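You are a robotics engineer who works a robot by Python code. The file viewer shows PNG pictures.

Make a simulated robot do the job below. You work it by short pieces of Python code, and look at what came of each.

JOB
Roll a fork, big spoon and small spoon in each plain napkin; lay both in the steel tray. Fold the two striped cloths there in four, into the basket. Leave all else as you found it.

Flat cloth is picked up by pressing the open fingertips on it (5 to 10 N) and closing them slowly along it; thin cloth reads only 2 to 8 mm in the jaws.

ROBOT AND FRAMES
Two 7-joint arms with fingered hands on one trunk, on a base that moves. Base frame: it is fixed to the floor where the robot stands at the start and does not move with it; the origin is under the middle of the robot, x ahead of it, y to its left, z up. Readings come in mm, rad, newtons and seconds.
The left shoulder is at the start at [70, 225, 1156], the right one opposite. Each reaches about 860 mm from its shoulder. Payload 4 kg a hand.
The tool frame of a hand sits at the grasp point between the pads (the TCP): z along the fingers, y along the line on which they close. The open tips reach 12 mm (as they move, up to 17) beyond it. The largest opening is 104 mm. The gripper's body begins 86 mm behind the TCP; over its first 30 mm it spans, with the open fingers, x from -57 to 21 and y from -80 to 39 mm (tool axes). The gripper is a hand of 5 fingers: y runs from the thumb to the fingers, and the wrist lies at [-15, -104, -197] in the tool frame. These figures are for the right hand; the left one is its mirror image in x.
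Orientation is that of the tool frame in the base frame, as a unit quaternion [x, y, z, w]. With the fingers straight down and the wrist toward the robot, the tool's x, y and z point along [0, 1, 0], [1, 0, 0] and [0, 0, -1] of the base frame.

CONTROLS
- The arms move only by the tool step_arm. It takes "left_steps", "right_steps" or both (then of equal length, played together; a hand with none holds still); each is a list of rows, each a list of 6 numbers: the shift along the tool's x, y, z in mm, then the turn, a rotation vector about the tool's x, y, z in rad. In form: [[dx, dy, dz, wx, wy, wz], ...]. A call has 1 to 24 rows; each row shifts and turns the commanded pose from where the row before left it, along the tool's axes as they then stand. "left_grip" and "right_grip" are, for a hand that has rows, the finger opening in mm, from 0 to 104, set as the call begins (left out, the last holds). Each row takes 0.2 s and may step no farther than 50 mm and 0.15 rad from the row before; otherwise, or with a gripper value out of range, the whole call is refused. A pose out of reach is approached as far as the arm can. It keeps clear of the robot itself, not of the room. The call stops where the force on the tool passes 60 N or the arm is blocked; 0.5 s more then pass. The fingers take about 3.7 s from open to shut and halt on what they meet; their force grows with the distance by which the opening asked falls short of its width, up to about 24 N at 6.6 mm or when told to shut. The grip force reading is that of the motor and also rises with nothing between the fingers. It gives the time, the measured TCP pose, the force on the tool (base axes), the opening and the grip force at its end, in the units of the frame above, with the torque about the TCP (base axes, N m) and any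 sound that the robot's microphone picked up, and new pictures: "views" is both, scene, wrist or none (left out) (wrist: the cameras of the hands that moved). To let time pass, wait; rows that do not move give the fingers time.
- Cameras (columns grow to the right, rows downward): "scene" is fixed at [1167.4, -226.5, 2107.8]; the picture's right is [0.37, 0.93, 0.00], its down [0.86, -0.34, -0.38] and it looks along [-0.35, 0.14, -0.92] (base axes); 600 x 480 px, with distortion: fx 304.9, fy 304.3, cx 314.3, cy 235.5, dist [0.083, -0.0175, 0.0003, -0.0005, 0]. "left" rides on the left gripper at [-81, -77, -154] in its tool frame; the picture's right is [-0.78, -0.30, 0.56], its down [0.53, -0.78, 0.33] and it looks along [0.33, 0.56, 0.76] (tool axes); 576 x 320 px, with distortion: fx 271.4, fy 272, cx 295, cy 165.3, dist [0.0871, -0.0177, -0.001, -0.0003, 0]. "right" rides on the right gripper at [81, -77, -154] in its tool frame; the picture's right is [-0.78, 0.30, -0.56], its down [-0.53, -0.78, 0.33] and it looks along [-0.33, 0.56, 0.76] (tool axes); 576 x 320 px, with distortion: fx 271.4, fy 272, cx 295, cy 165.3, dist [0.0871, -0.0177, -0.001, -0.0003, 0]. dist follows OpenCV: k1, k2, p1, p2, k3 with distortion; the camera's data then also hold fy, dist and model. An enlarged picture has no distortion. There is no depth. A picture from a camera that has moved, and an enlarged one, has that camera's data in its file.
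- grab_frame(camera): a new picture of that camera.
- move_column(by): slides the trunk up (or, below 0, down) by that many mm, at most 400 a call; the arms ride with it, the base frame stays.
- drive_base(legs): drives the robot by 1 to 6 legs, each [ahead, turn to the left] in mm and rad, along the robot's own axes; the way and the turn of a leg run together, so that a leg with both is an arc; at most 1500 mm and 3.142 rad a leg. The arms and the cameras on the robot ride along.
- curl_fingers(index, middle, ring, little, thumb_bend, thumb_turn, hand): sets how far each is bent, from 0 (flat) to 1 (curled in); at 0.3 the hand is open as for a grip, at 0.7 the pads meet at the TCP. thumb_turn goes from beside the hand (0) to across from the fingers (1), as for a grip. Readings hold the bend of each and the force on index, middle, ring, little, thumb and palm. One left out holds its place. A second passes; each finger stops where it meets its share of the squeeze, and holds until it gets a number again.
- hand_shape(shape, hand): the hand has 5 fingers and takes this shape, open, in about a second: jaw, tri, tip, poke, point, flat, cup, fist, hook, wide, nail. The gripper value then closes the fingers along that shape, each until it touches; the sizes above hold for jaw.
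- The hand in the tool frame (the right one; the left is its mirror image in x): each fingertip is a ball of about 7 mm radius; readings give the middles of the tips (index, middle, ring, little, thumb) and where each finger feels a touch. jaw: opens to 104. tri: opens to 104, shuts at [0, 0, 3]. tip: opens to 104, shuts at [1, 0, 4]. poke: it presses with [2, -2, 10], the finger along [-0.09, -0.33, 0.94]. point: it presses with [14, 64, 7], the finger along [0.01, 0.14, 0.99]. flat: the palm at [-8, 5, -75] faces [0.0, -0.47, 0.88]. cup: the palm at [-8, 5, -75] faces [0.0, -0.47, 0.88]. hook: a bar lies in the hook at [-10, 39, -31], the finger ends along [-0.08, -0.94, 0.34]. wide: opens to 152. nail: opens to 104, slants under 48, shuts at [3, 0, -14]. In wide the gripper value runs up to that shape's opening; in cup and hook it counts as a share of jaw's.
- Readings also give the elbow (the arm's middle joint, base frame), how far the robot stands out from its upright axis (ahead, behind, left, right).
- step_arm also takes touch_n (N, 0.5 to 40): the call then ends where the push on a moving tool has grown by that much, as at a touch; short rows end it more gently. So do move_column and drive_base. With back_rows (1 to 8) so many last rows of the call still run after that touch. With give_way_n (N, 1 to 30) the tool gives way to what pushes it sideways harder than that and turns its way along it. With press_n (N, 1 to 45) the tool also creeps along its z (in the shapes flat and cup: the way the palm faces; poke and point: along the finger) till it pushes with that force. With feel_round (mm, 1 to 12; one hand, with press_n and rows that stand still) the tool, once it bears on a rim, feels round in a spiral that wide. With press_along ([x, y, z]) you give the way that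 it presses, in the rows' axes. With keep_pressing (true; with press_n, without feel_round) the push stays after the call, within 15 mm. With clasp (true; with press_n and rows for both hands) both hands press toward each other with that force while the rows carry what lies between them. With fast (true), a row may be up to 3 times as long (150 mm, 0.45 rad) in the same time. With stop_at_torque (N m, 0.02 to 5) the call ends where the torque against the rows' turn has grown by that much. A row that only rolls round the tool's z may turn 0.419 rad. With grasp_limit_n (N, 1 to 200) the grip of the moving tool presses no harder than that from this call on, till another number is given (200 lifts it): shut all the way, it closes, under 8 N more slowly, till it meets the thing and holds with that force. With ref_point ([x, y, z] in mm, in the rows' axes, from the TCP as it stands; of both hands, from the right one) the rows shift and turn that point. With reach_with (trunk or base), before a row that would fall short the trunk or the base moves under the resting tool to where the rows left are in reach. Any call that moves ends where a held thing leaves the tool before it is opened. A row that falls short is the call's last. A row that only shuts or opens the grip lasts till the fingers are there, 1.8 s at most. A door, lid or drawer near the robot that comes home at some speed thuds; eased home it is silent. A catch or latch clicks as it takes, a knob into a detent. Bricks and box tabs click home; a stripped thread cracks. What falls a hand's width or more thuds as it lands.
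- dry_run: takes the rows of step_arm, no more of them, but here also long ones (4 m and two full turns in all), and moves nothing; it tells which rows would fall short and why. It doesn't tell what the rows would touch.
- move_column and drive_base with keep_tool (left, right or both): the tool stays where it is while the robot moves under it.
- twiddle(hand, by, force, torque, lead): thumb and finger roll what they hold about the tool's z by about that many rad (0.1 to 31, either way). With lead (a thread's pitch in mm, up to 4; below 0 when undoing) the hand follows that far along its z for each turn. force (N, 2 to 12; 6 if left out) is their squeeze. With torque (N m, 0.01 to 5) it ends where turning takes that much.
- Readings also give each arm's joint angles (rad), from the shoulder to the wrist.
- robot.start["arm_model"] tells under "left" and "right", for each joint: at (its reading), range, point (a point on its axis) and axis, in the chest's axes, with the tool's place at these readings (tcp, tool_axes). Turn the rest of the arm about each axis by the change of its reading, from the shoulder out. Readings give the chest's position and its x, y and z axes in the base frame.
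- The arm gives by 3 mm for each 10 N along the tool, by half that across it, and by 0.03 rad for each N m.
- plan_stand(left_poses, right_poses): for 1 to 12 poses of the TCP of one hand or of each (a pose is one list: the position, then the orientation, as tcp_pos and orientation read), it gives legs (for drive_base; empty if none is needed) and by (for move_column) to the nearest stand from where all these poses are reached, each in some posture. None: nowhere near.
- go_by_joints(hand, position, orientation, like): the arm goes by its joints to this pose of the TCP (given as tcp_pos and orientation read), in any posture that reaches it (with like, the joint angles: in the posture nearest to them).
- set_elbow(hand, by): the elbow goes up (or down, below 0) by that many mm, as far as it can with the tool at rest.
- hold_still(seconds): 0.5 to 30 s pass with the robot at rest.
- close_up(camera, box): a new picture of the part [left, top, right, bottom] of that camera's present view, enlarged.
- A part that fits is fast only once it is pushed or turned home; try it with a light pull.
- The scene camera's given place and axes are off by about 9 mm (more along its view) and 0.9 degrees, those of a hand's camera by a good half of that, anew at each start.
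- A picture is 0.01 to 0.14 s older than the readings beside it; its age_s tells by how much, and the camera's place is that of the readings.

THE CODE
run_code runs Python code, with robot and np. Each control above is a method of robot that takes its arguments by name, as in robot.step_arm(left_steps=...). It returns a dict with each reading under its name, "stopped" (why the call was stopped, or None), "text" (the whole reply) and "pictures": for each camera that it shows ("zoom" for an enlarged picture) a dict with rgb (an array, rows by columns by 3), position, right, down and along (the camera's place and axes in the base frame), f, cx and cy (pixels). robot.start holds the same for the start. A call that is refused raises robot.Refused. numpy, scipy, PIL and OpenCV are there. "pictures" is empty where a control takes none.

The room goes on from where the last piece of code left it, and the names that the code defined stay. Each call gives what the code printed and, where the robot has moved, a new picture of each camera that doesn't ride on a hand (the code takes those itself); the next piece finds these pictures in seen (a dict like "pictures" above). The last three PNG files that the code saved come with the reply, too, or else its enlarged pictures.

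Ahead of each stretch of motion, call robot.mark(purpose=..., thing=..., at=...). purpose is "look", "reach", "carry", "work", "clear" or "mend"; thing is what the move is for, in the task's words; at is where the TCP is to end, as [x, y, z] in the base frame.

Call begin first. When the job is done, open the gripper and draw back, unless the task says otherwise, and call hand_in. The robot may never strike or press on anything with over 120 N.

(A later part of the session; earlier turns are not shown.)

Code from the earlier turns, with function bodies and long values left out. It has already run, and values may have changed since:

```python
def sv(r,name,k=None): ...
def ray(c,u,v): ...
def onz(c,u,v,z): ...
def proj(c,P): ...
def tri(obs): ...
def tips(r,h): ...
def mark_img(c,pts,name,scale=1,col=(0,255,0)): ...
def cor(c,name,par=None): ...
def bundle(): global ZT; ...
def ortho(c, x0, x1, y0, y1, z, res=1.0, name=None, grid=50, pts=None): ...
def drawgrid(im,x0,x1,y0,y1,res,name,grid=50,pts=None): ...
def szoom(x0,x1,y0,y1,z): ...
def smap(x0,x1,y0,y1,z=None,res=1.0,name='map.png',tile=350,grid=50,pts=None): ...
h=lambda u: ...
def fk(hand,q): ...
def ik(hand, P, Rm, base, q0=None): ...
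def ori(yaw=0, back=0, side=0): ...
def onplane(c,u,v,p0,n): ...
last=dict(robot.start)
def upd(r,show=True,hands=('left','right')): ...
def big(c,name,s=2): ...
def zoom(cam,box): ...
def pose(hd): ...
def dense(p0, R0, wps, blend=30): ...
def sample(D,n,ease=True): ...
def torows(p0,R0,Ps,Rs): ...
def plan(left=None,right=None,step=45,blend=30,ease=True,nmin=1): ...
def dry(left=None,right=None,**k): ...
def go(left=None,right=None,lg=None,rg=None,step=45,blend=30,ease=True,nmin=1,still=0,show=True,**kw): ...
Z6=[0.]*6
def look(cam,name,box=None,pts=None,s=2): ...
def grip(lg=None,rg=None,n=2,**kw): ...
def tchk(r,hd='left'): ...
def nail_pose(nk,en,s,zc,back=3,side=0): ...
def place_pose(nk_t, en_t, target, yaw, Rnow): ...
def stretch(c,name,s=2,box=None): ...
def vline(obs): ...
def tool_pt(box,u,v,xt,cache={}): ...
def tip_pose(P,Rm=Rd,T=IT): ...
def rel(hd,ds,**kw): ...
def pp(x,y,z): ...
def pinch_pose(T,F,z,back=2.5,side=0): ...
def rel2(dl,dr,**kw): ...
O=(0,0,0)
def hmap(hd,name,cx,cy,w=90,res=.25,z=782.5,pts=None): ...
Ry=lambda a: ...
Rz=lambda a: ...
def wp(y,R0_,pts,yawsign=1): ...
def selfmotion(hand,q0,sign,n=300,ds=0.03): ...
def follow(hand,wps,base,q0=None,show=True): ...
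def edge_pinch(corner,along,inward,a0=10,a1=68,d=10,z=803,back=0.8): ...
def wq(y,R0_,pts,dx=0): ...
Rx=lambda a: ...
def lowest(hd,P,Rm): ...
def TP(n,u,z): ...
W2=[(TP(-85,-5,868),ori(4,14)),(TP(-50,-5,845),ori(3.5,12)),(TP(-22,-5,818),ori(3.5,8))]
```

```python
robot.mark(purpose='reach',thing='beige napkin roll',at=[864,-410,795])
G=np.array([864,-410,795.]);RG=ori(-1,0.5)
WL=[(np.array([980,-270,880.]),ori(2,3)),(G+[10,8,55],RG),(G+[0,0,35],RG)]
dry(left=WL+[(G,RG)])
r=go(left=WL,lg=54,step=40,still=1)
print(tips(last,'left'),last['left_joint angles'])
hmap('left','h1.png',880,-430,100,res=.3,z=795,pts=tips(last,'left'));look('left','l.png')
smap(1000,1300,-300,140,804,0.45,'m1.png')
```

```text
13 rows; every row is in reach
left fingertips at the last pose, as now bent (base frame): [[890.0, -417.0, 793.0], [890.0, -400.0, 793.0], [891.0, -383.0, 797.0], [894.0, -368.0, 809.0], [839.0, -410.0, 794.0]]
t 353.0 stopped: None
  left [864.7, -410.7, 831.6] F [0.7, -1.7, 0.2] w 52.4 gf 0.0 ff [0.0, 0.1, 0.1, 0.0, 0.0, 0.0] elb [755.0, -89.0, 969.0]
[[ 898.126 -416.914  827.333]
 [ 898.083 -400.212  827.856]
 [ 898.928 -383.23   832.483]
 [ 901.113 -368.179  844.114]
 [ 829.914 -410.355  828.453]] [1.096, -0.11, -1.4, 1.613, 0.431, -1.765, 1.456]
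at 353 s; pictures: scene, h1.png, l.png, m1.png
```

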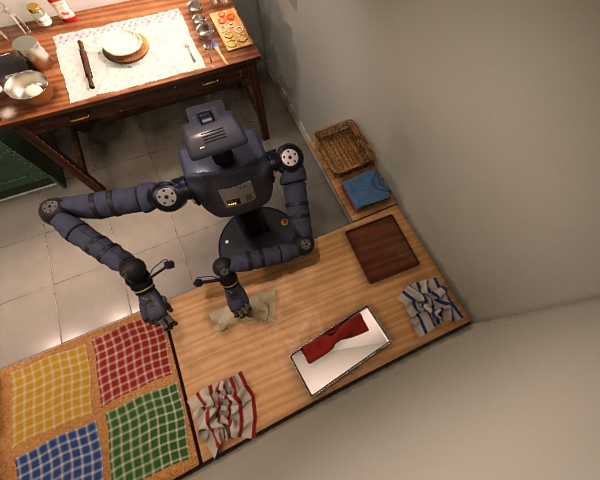

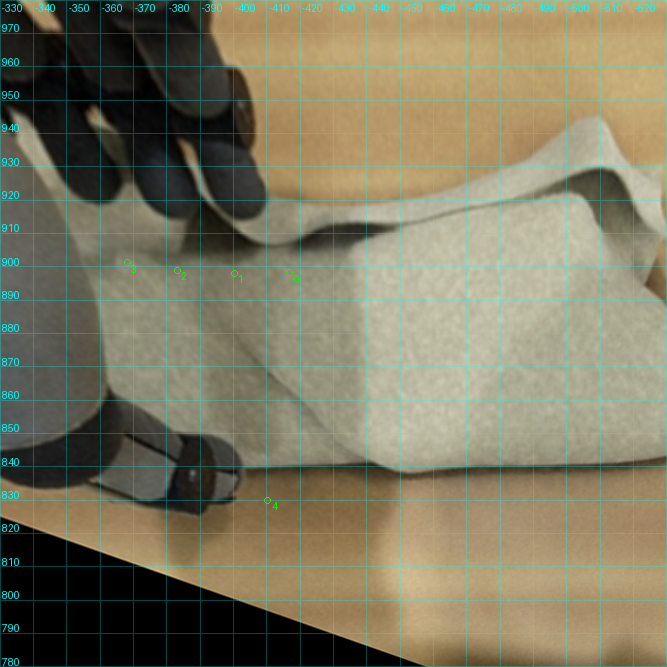

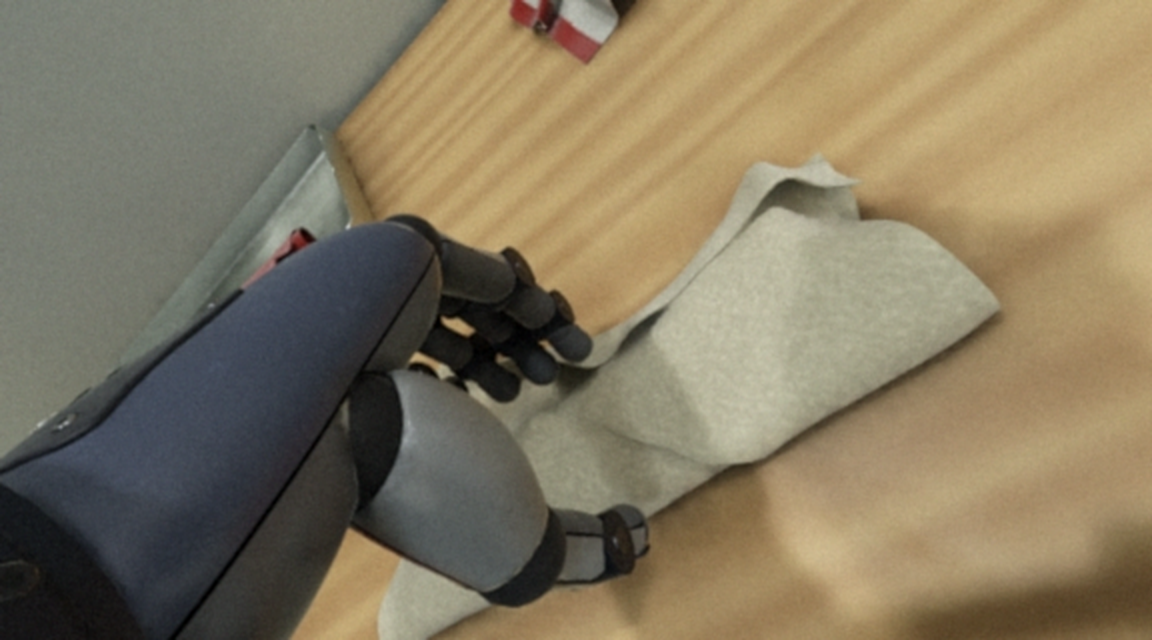

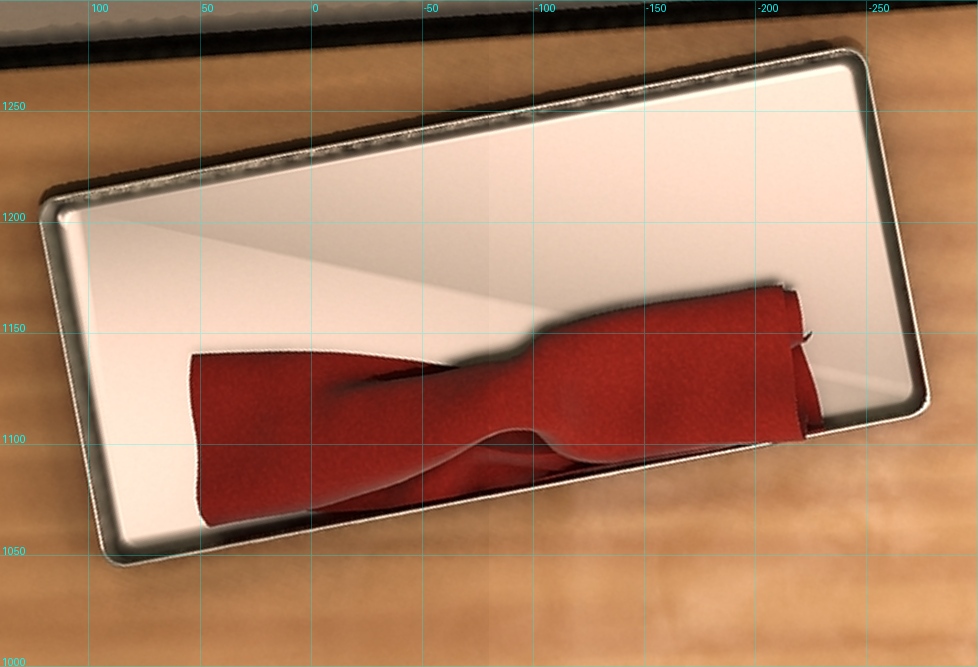

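```python
r=go(left=[(np.array([865,-409,812.]),RG)],step=15)
r=rel('left',[(0,0,-6),(0,0,-5),(0,0,-4),(0,0,-2.5)],touch_n=5)
print(tips(last,'left'))
look('left','l0.png',[180,60,520,310]);smap(780,1020,-580,-220,795,0.4,'m1.png')
```

```text
t 353.9 stopped: None
  left [865.6, -408.7, 812.5] F [0.1, -2.3, 0.0] w 52.4 gf 0.1 ff [0.0, 0.0, 0.0, 0.1, 0.1, 0.0] elb [757.0, -83.0, 974.0]
t 355.2 stopped: None
  left [866.3, -409.0, 797.0] F [0.7, -1.6, 3.7] w 53.2 gf 0.1 ff [0.0, 0.1, 0.0, 0.0, 0.1, 0.0] elb [761.0, -82.0, 981.0]
[[ 901.438 -416.047  793.398]
 [ 899.709 -398.518  793.477]
 [ 900.521 -381.529  798.085]
 [ 902.624 -366.461  809.708]
 [ 831.537 -408.659  793.607]]
at 355 s; pictures: scene, l0.png, m1.png
```

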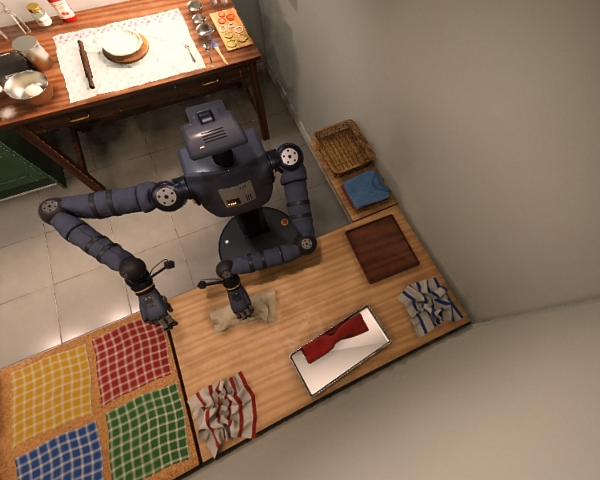

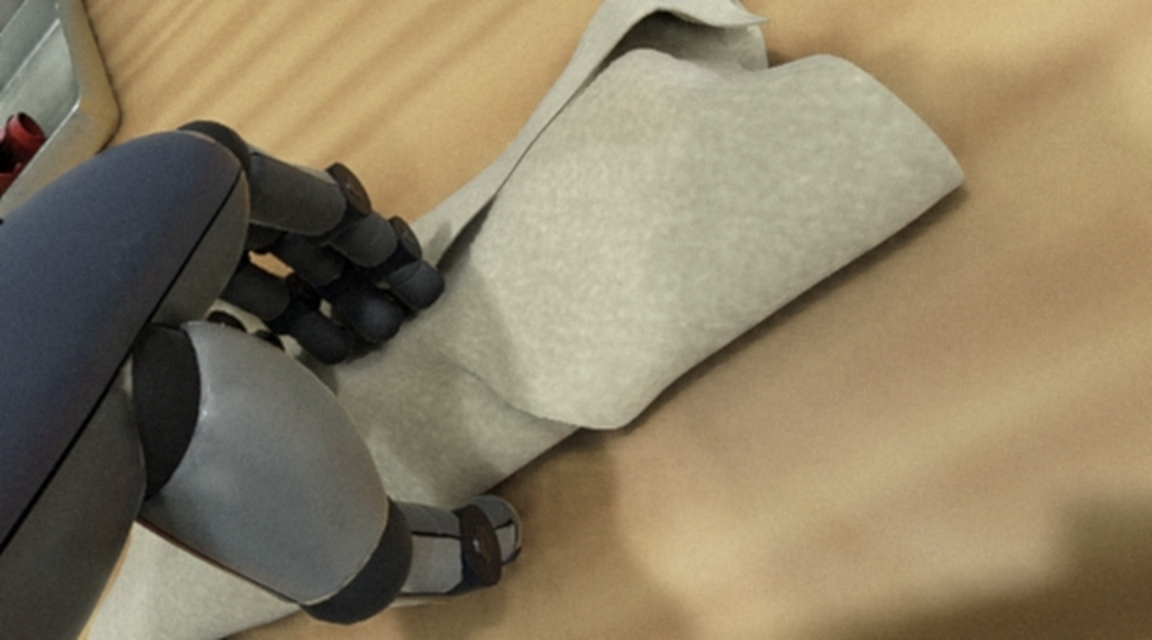

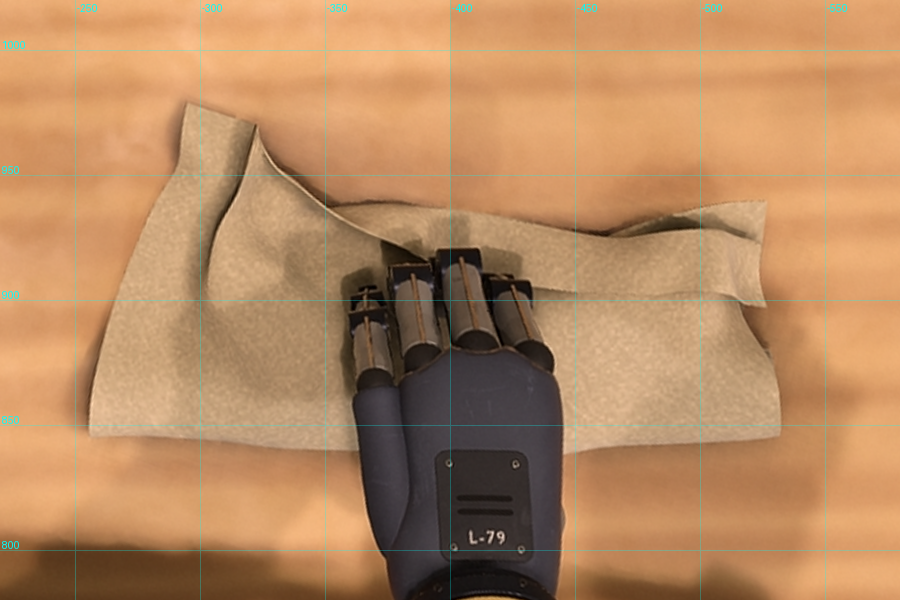

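```python
r=rel('left',[(1.5,0,0.2)]*4+[O]*5,left_grip=0)
print(tips(last,'left'))
look('left','l0.png')
```

```text
t 357.7 stopped: None
  left [871.4, -409.0, 797.1] F [1.0, -2.1, 1.0] w 0.9 gf 0.5 ff [0.0, 0.0, 0.1, 0.0, 0.0, 0.0] elb [761.0, -82.0, 981.0]
[[ 883.223 -414.994  791.642]
 [ 879.206 -398.124  792.248]
 [ 876.186 -380.676  796.159]
 [ 875.982 -365.789  809.479]
 [ 855.519 -409.023  791.932]]
at 358 s; pictures: scene, l0.png
```

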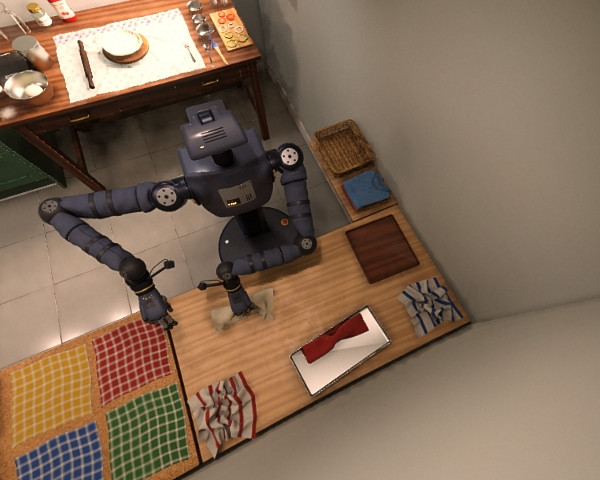

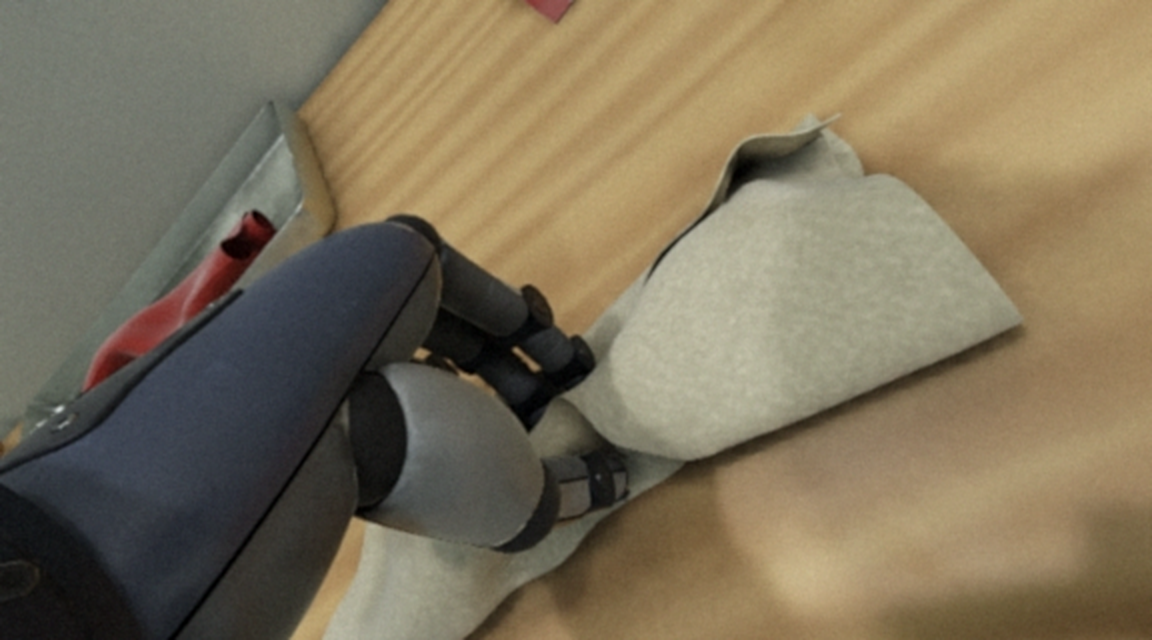

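```python
r=rel('left',[O,O,O])
print(tips(last,'left'))
robot.mark(purpose='carry',thing='beige napkin roll to the steel tray',at=[float(x) for x in TP(40,0,800)])
r=rel('left',[(0,0,5),(0,0,9),(1,0,10),(2,0,10),(3,0,10),O,O])
print(tips(last,'left'),last.get('left_mean force'))
look('left','l.png');look('right','r.png');smap(780,1020,-580,-220,840,0.4,'m1.png')
```

```text
t 359.3 stopped: None
  left [871.3, -408.8, 797.2] F [0.3, -0.8, 2.0] w 1.1 gf 9.9 ff [0.1, 0.0, 0.0, 0.0, 0.7, 0.0] elb [761.0, -82.0, 981.0]
[[ 882.51  -415.484  792.138]
 [ 877.321 -397.093  792.242]
 [ 875.182 -380.362  797.556]
 [ 874.061 -366.958  808.97 ]
 [ 857.709 -409.163  793.042]]
t 361.1 stopped: None
  left [877.4, -408.7, 839.5] F [-0.2, -1.4, -1.8] w 0.0 gf 10.0 ff [0.0, 0.0, 0.1, 0.0, 0.6, 0.0] elb [774.0, -82.0, 1016.0]
[[ 888.61  -415.384  834.438]
 [ 882.905 -397.885  834.738]
 [ 878.978 -380.523  839.646]
 [ 880.161 -366.858  851.27 ]
 [ 868.171 -411.139  836.157]] [0.07, -1.12, -1.66]
at 362 s; pictures: scene, l.png, r.png, m1.png
```

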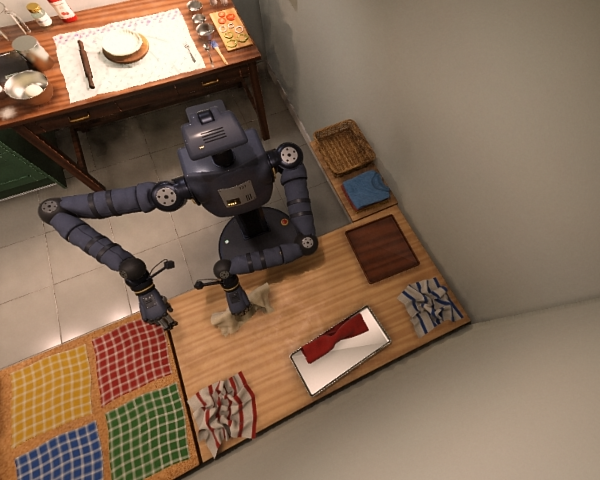

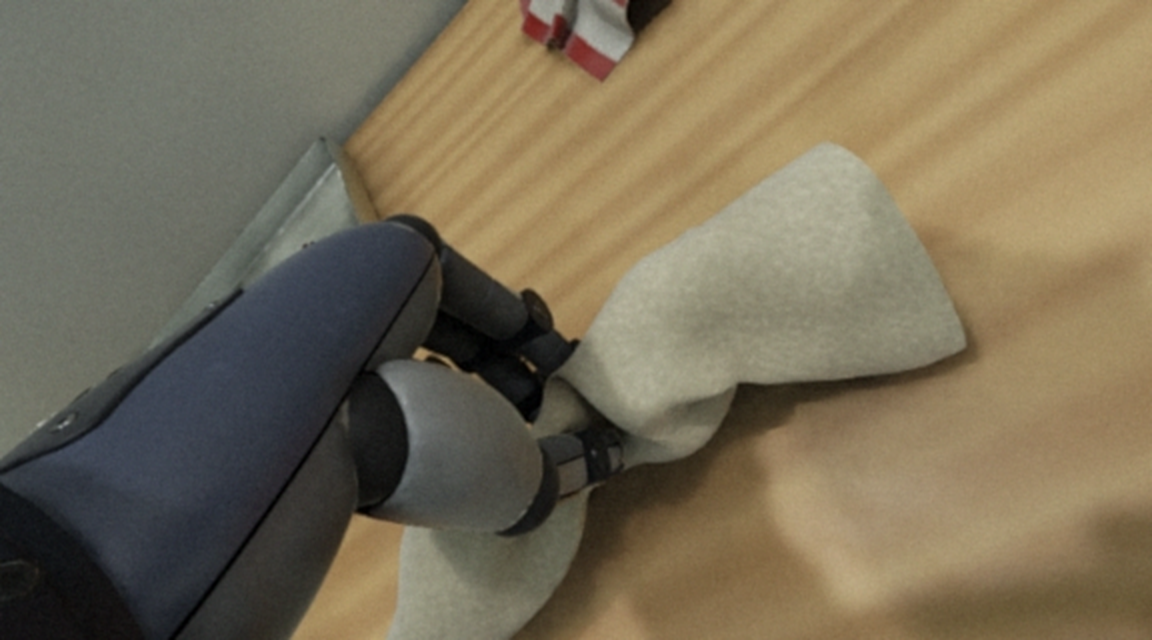

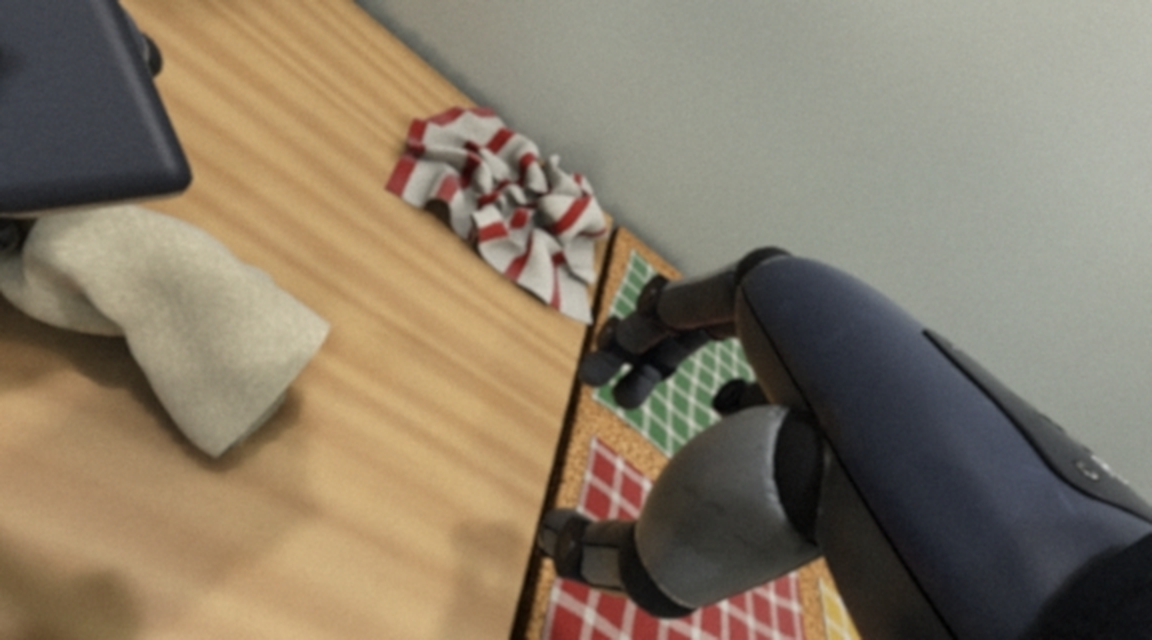

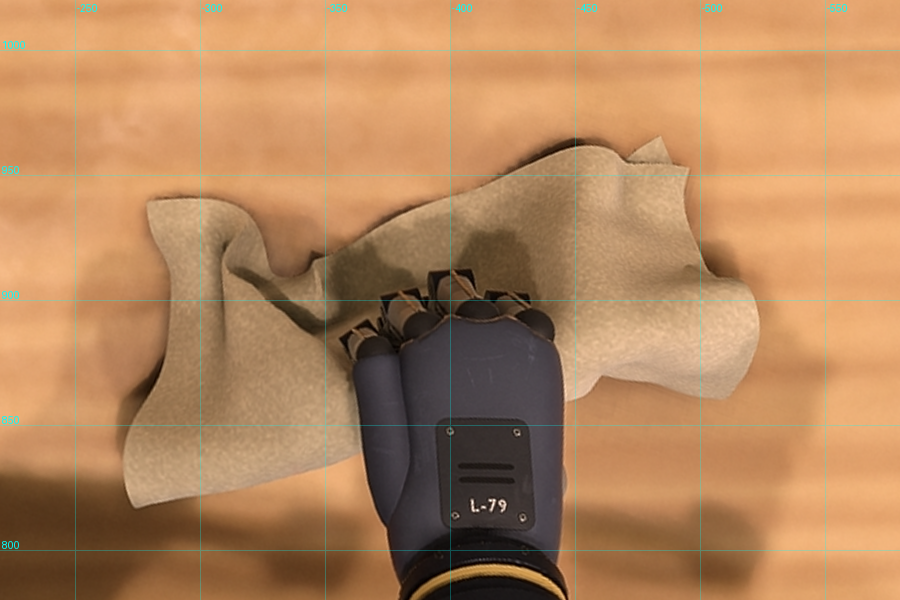

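```python
look('left','l.png',[190,50,510,320]);look('right','r.png',[0,80,200,250])
c=szoom(780,1000,-570,-240,820);big(c,'s.png',2)
```

```text
at 362 s; pictures: l.png, r.png, s.png
```

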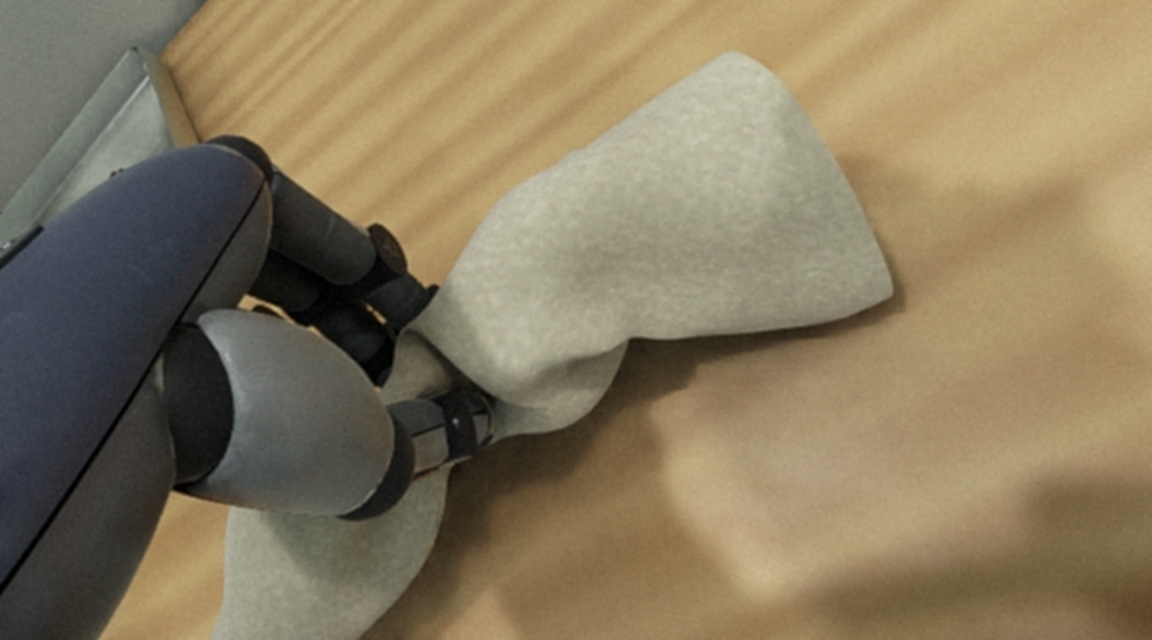

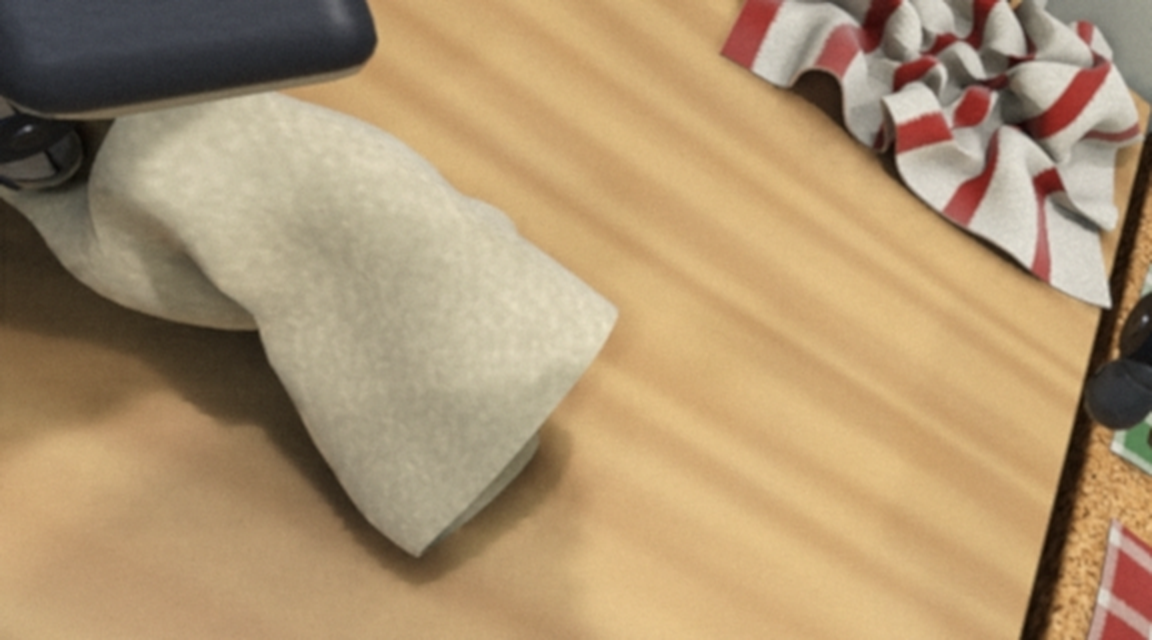

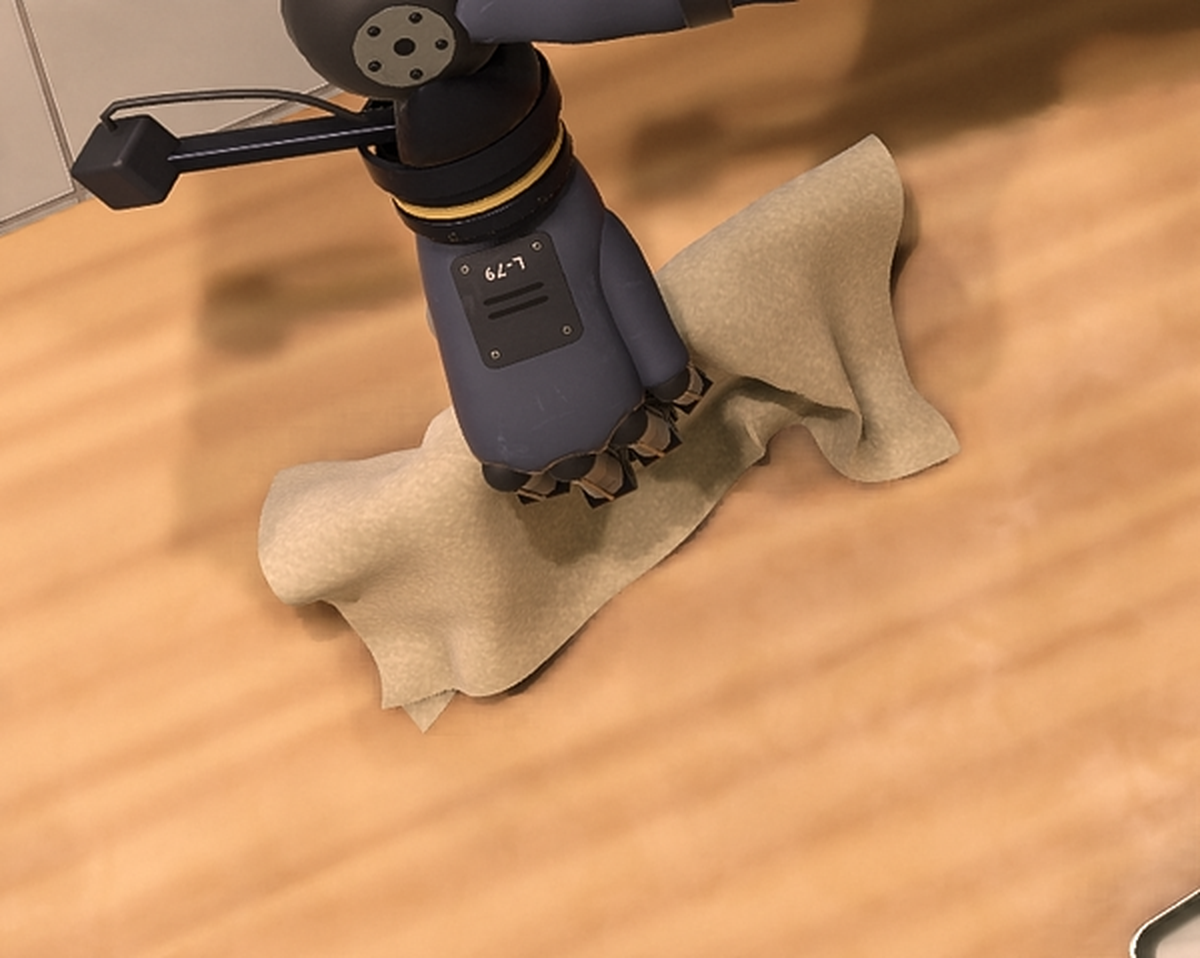

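```python
cl=cor(zoom('left',[190,50,510,320]),'left');cr=cor(zoom('right',[0,80,200,250]),'right')
for nm,a,b in (('near corner',(890,295),(417,555)),('top corner',(738,53),(618,315)),('notch',(628,342),(259,328))):
    print(nm,tri([(cl,a[0]/2,a[1]/2),(cr,b[0]/2,b[1]/2)]))
r=rel('left',[(3,0,6),(6,0,9),(8,0,9),(8,0,6),O])
look('left','l.png',[190,50,510,320]);look('right','r.png',[0,60,220,250]);smap(800,1040,-580,-220,860,0.4,'m1.png')
```

```text
near corner (array([ 852.032, -518.153,  799.158]), [0.4809425381565896, 0.4809425381564198])
top corner (array([ 901.216, -519.872,  855.83 ]), [0.04763536592785998, 0.04763536592788784])
notch (array([ 877.365, -455.143,  803.732]), [0.5337683970187668, 0.5337683970183692])
t 363.0 stopped: None
  left [902.5, -408.7, 870.0] F [-0.3, -1.7, -0.9] w 0.0 gf 10.1 ff [0.1, 0.0, 0.0, 0.0, 0.4, 0.0] elb [783.0, -80.0, 1048.0]
at 364 s; pictures: scene, l.png, r.png, m1.png
```

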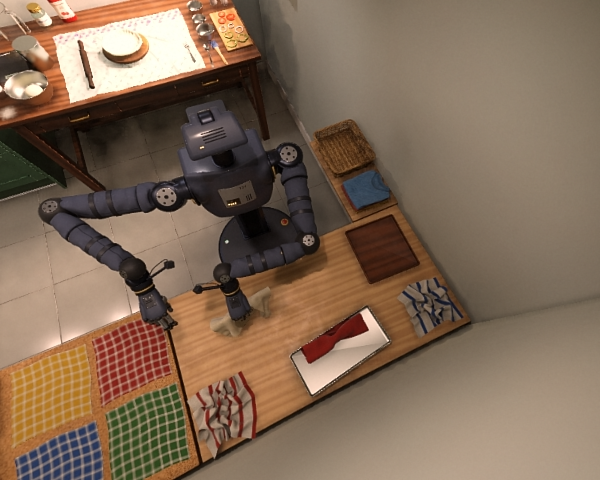

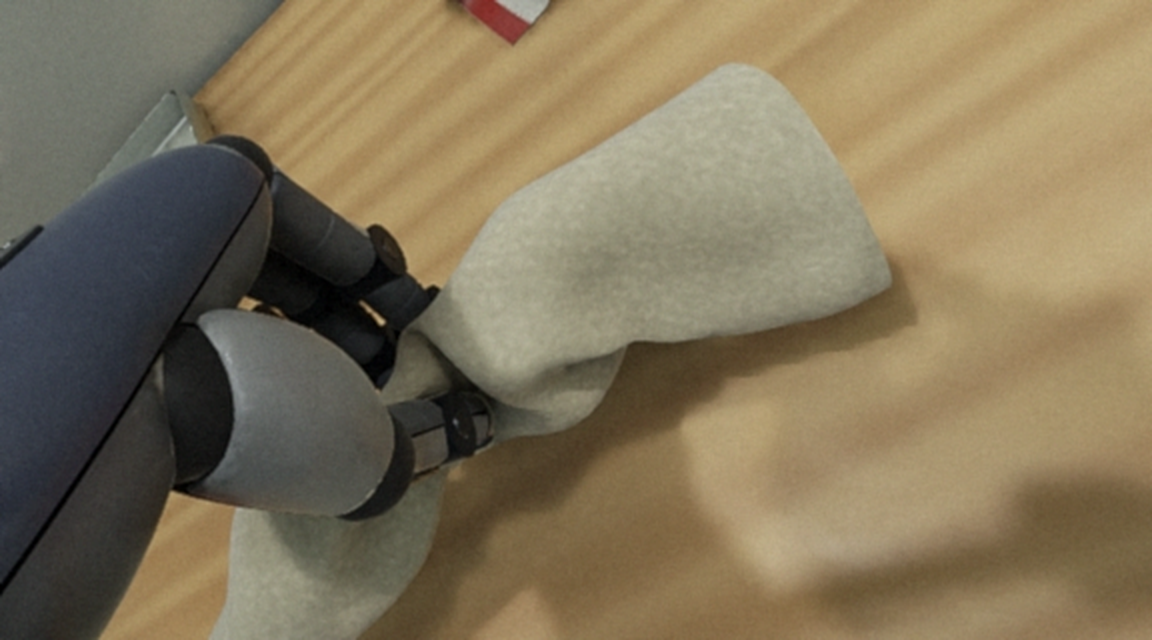

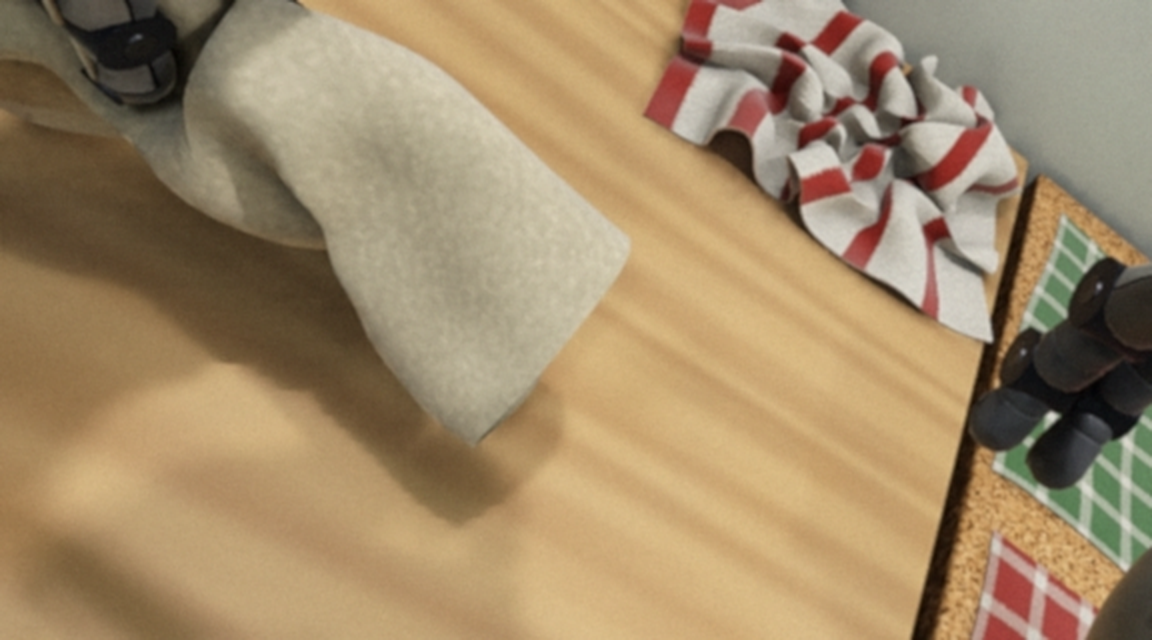

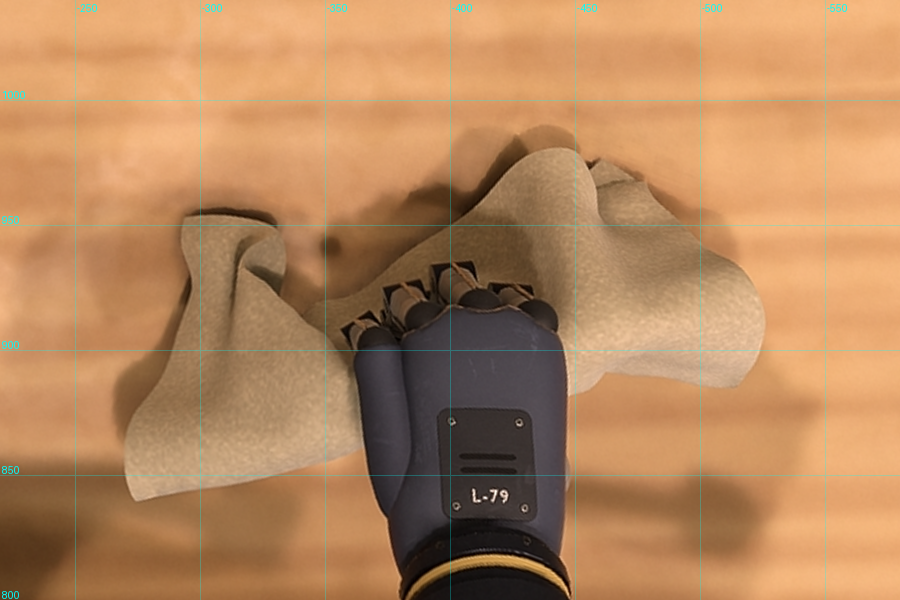

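```python
WL=[(np.array([1000,-300,895.]),ori(0,4)),(TP(-45,-5,900),ori(2,10)),(TP(-22,-5,882),ori(2,12))]
W2=[(TP(0,-5,858),ori(2,12)),(TP(30,-5,830),ori(2,11)),(TP(46,-5,803),ori(2,9))]
dry(left=WL+W2)
r=go(left=WL,step=25)
look('left','l.png');smap(1000,1300,-300,140,850,0.45,'m1.png')
```

```text
14 rows; every row is in reach
left fingertips at the last pose, as now bent (base frame): [[1218.0, -78.0, 801.0], [1213.0, -62.0, 800.0], [1206.0, -46.0, 805.0], [1206.0, -32.0, 817.0], [1199.0, -75.0, 800.0]]
t 368.4 stopped: None
  left [1140.6, -87.0, 883.3] F [-0.2, -1.7, -2.5] w 0.0 gf 10.3 ff [0.0, 0.0, 0.0, 0.0, 0.1, 0.0] elb [752.0, 113.0, 1063.0]
at 370 s; pictures: scene, l.png, m1.png
```

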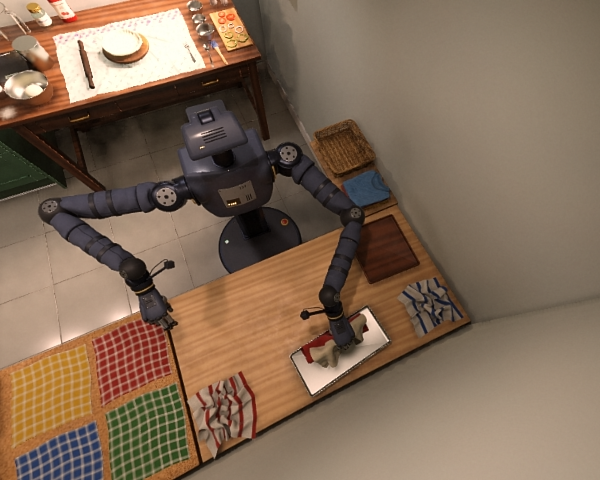

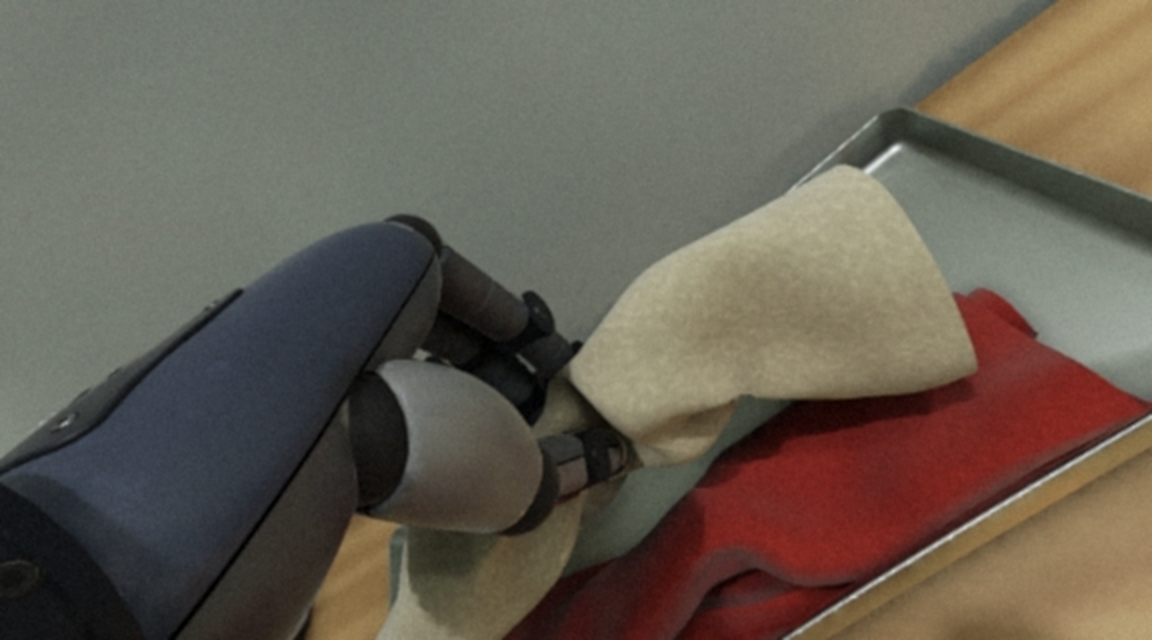

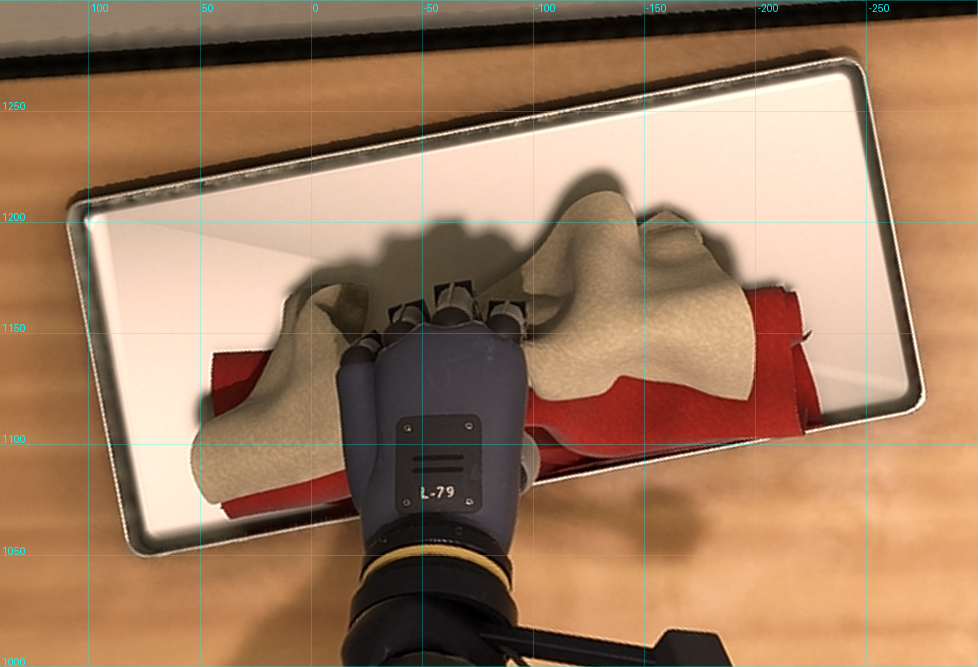

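```python
WL=[(TP(-110,-5,888),ori(2,4)),(TP(-152,-5,872),ori(2,-2)),(TP(-148,-5,852),ori(2,-4)),(TP(-110,-5,850),ori(2,-3)),(TP(-70,-5,856),ori(2,0))]
dry(left=WL)
r=go(left=WL,step=18,blend=10)
look('left','l.png');smap(960,1260,-300,140,830,0.45,'m1.png')
```

```text
8 rows; every row is in reach
left fingertips at the last pose, as now bent (base frame): [[1104.0, -102.0, 851.0], [1099.0, -84.0, 851.0], [1093.0, -68.0, 856.0], [1095.0, -54.0, 868.0], [1085.0, -97.0, 852.0]]
t 373.6 stopped: None
  left [1094.3, -95.8, 855.8] F [-0.9, -0.7, -2.8] w 0.0 gf 10.4 ff [0.0, 0.0, 0.0, 0.0, 0.0, 0.1] elb [751.0, 114.0, 1061.0]
at 374 s; pictures: scene, l.png, m1.png
```

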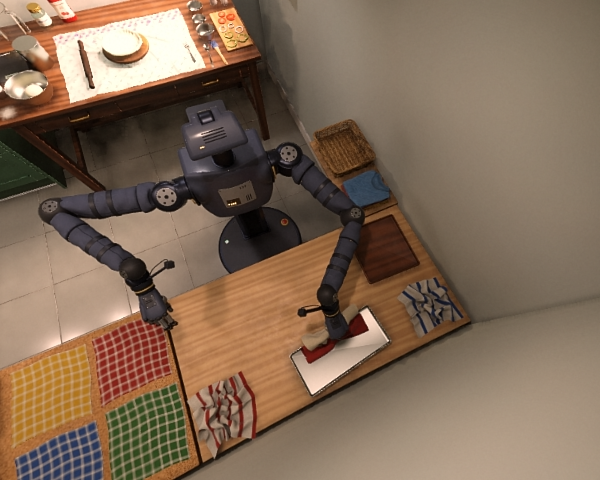

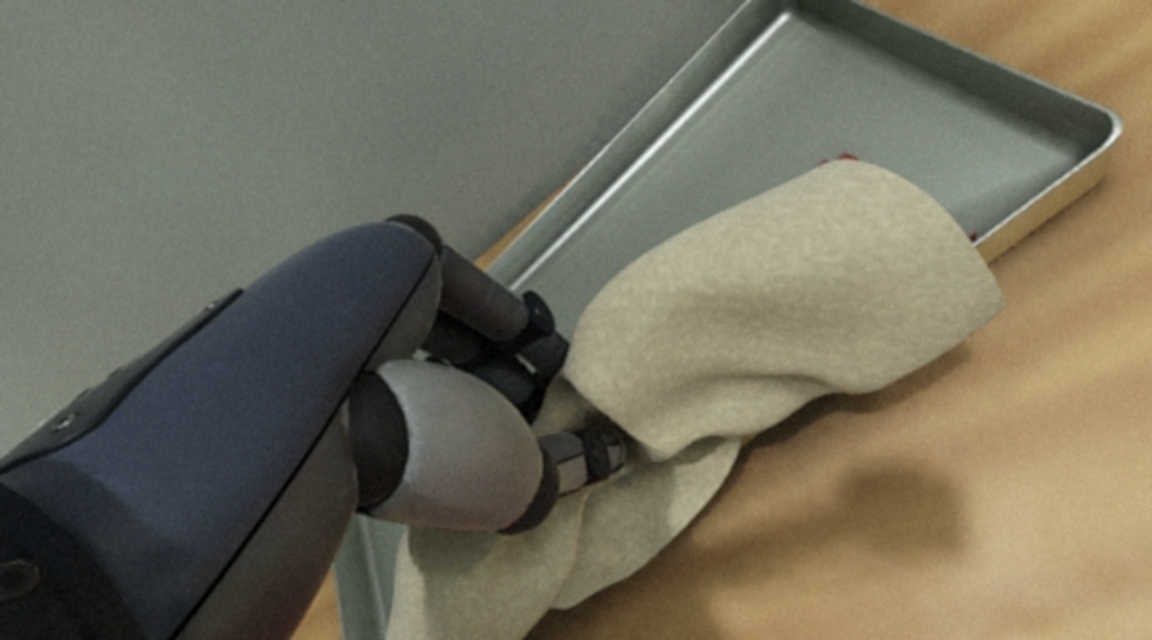

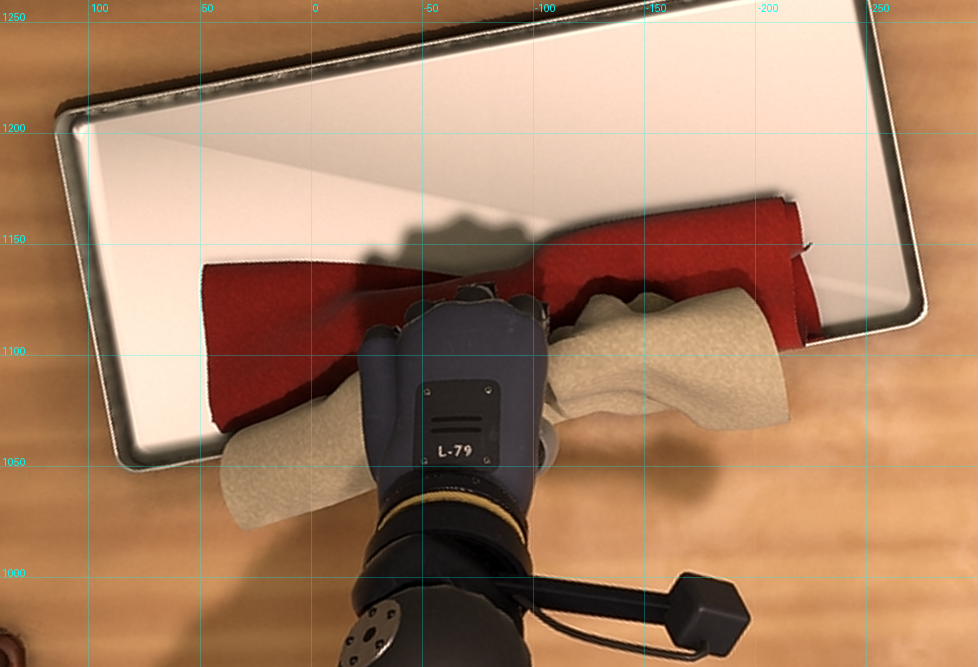

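```python
W2=[(TP(-30,-4,848),ori(1,3)),(TP(8,-3,838),ori(0,7)),(TP(34,-3,822),ori(0,8)),(TP(47,-3,808),ori(0,8))]
dry(left=W2)
r=go(left=W2,step=14,blend=10)
look('left','l.png');smap(1000,1300,-300,140,804,0.45,'m1.png')
```

```text
5 rows; every row is in reach
left fingertips at the last pose, as now bent (base frame): [[1219.0, -78.0, 805.0], [1214.0, -60.0, 804.0], [1209.0, -44.0, 809.0], [1209.0, -30.0, 821.0], [1201.0, -74.0, 805.0]]
t 376.5 stopped: None
  left [1208.5, -72.4, 809.7] F [-1.2, -1.5, 1.1] w 0.0 gf 10.2 ff [0.2, 0.0, 0.1, 0.0, 0.3, 0.0] elb [779.0, 16.0, 1037.0]
at 377 s; pictures: scene, l.png, m1.png
```

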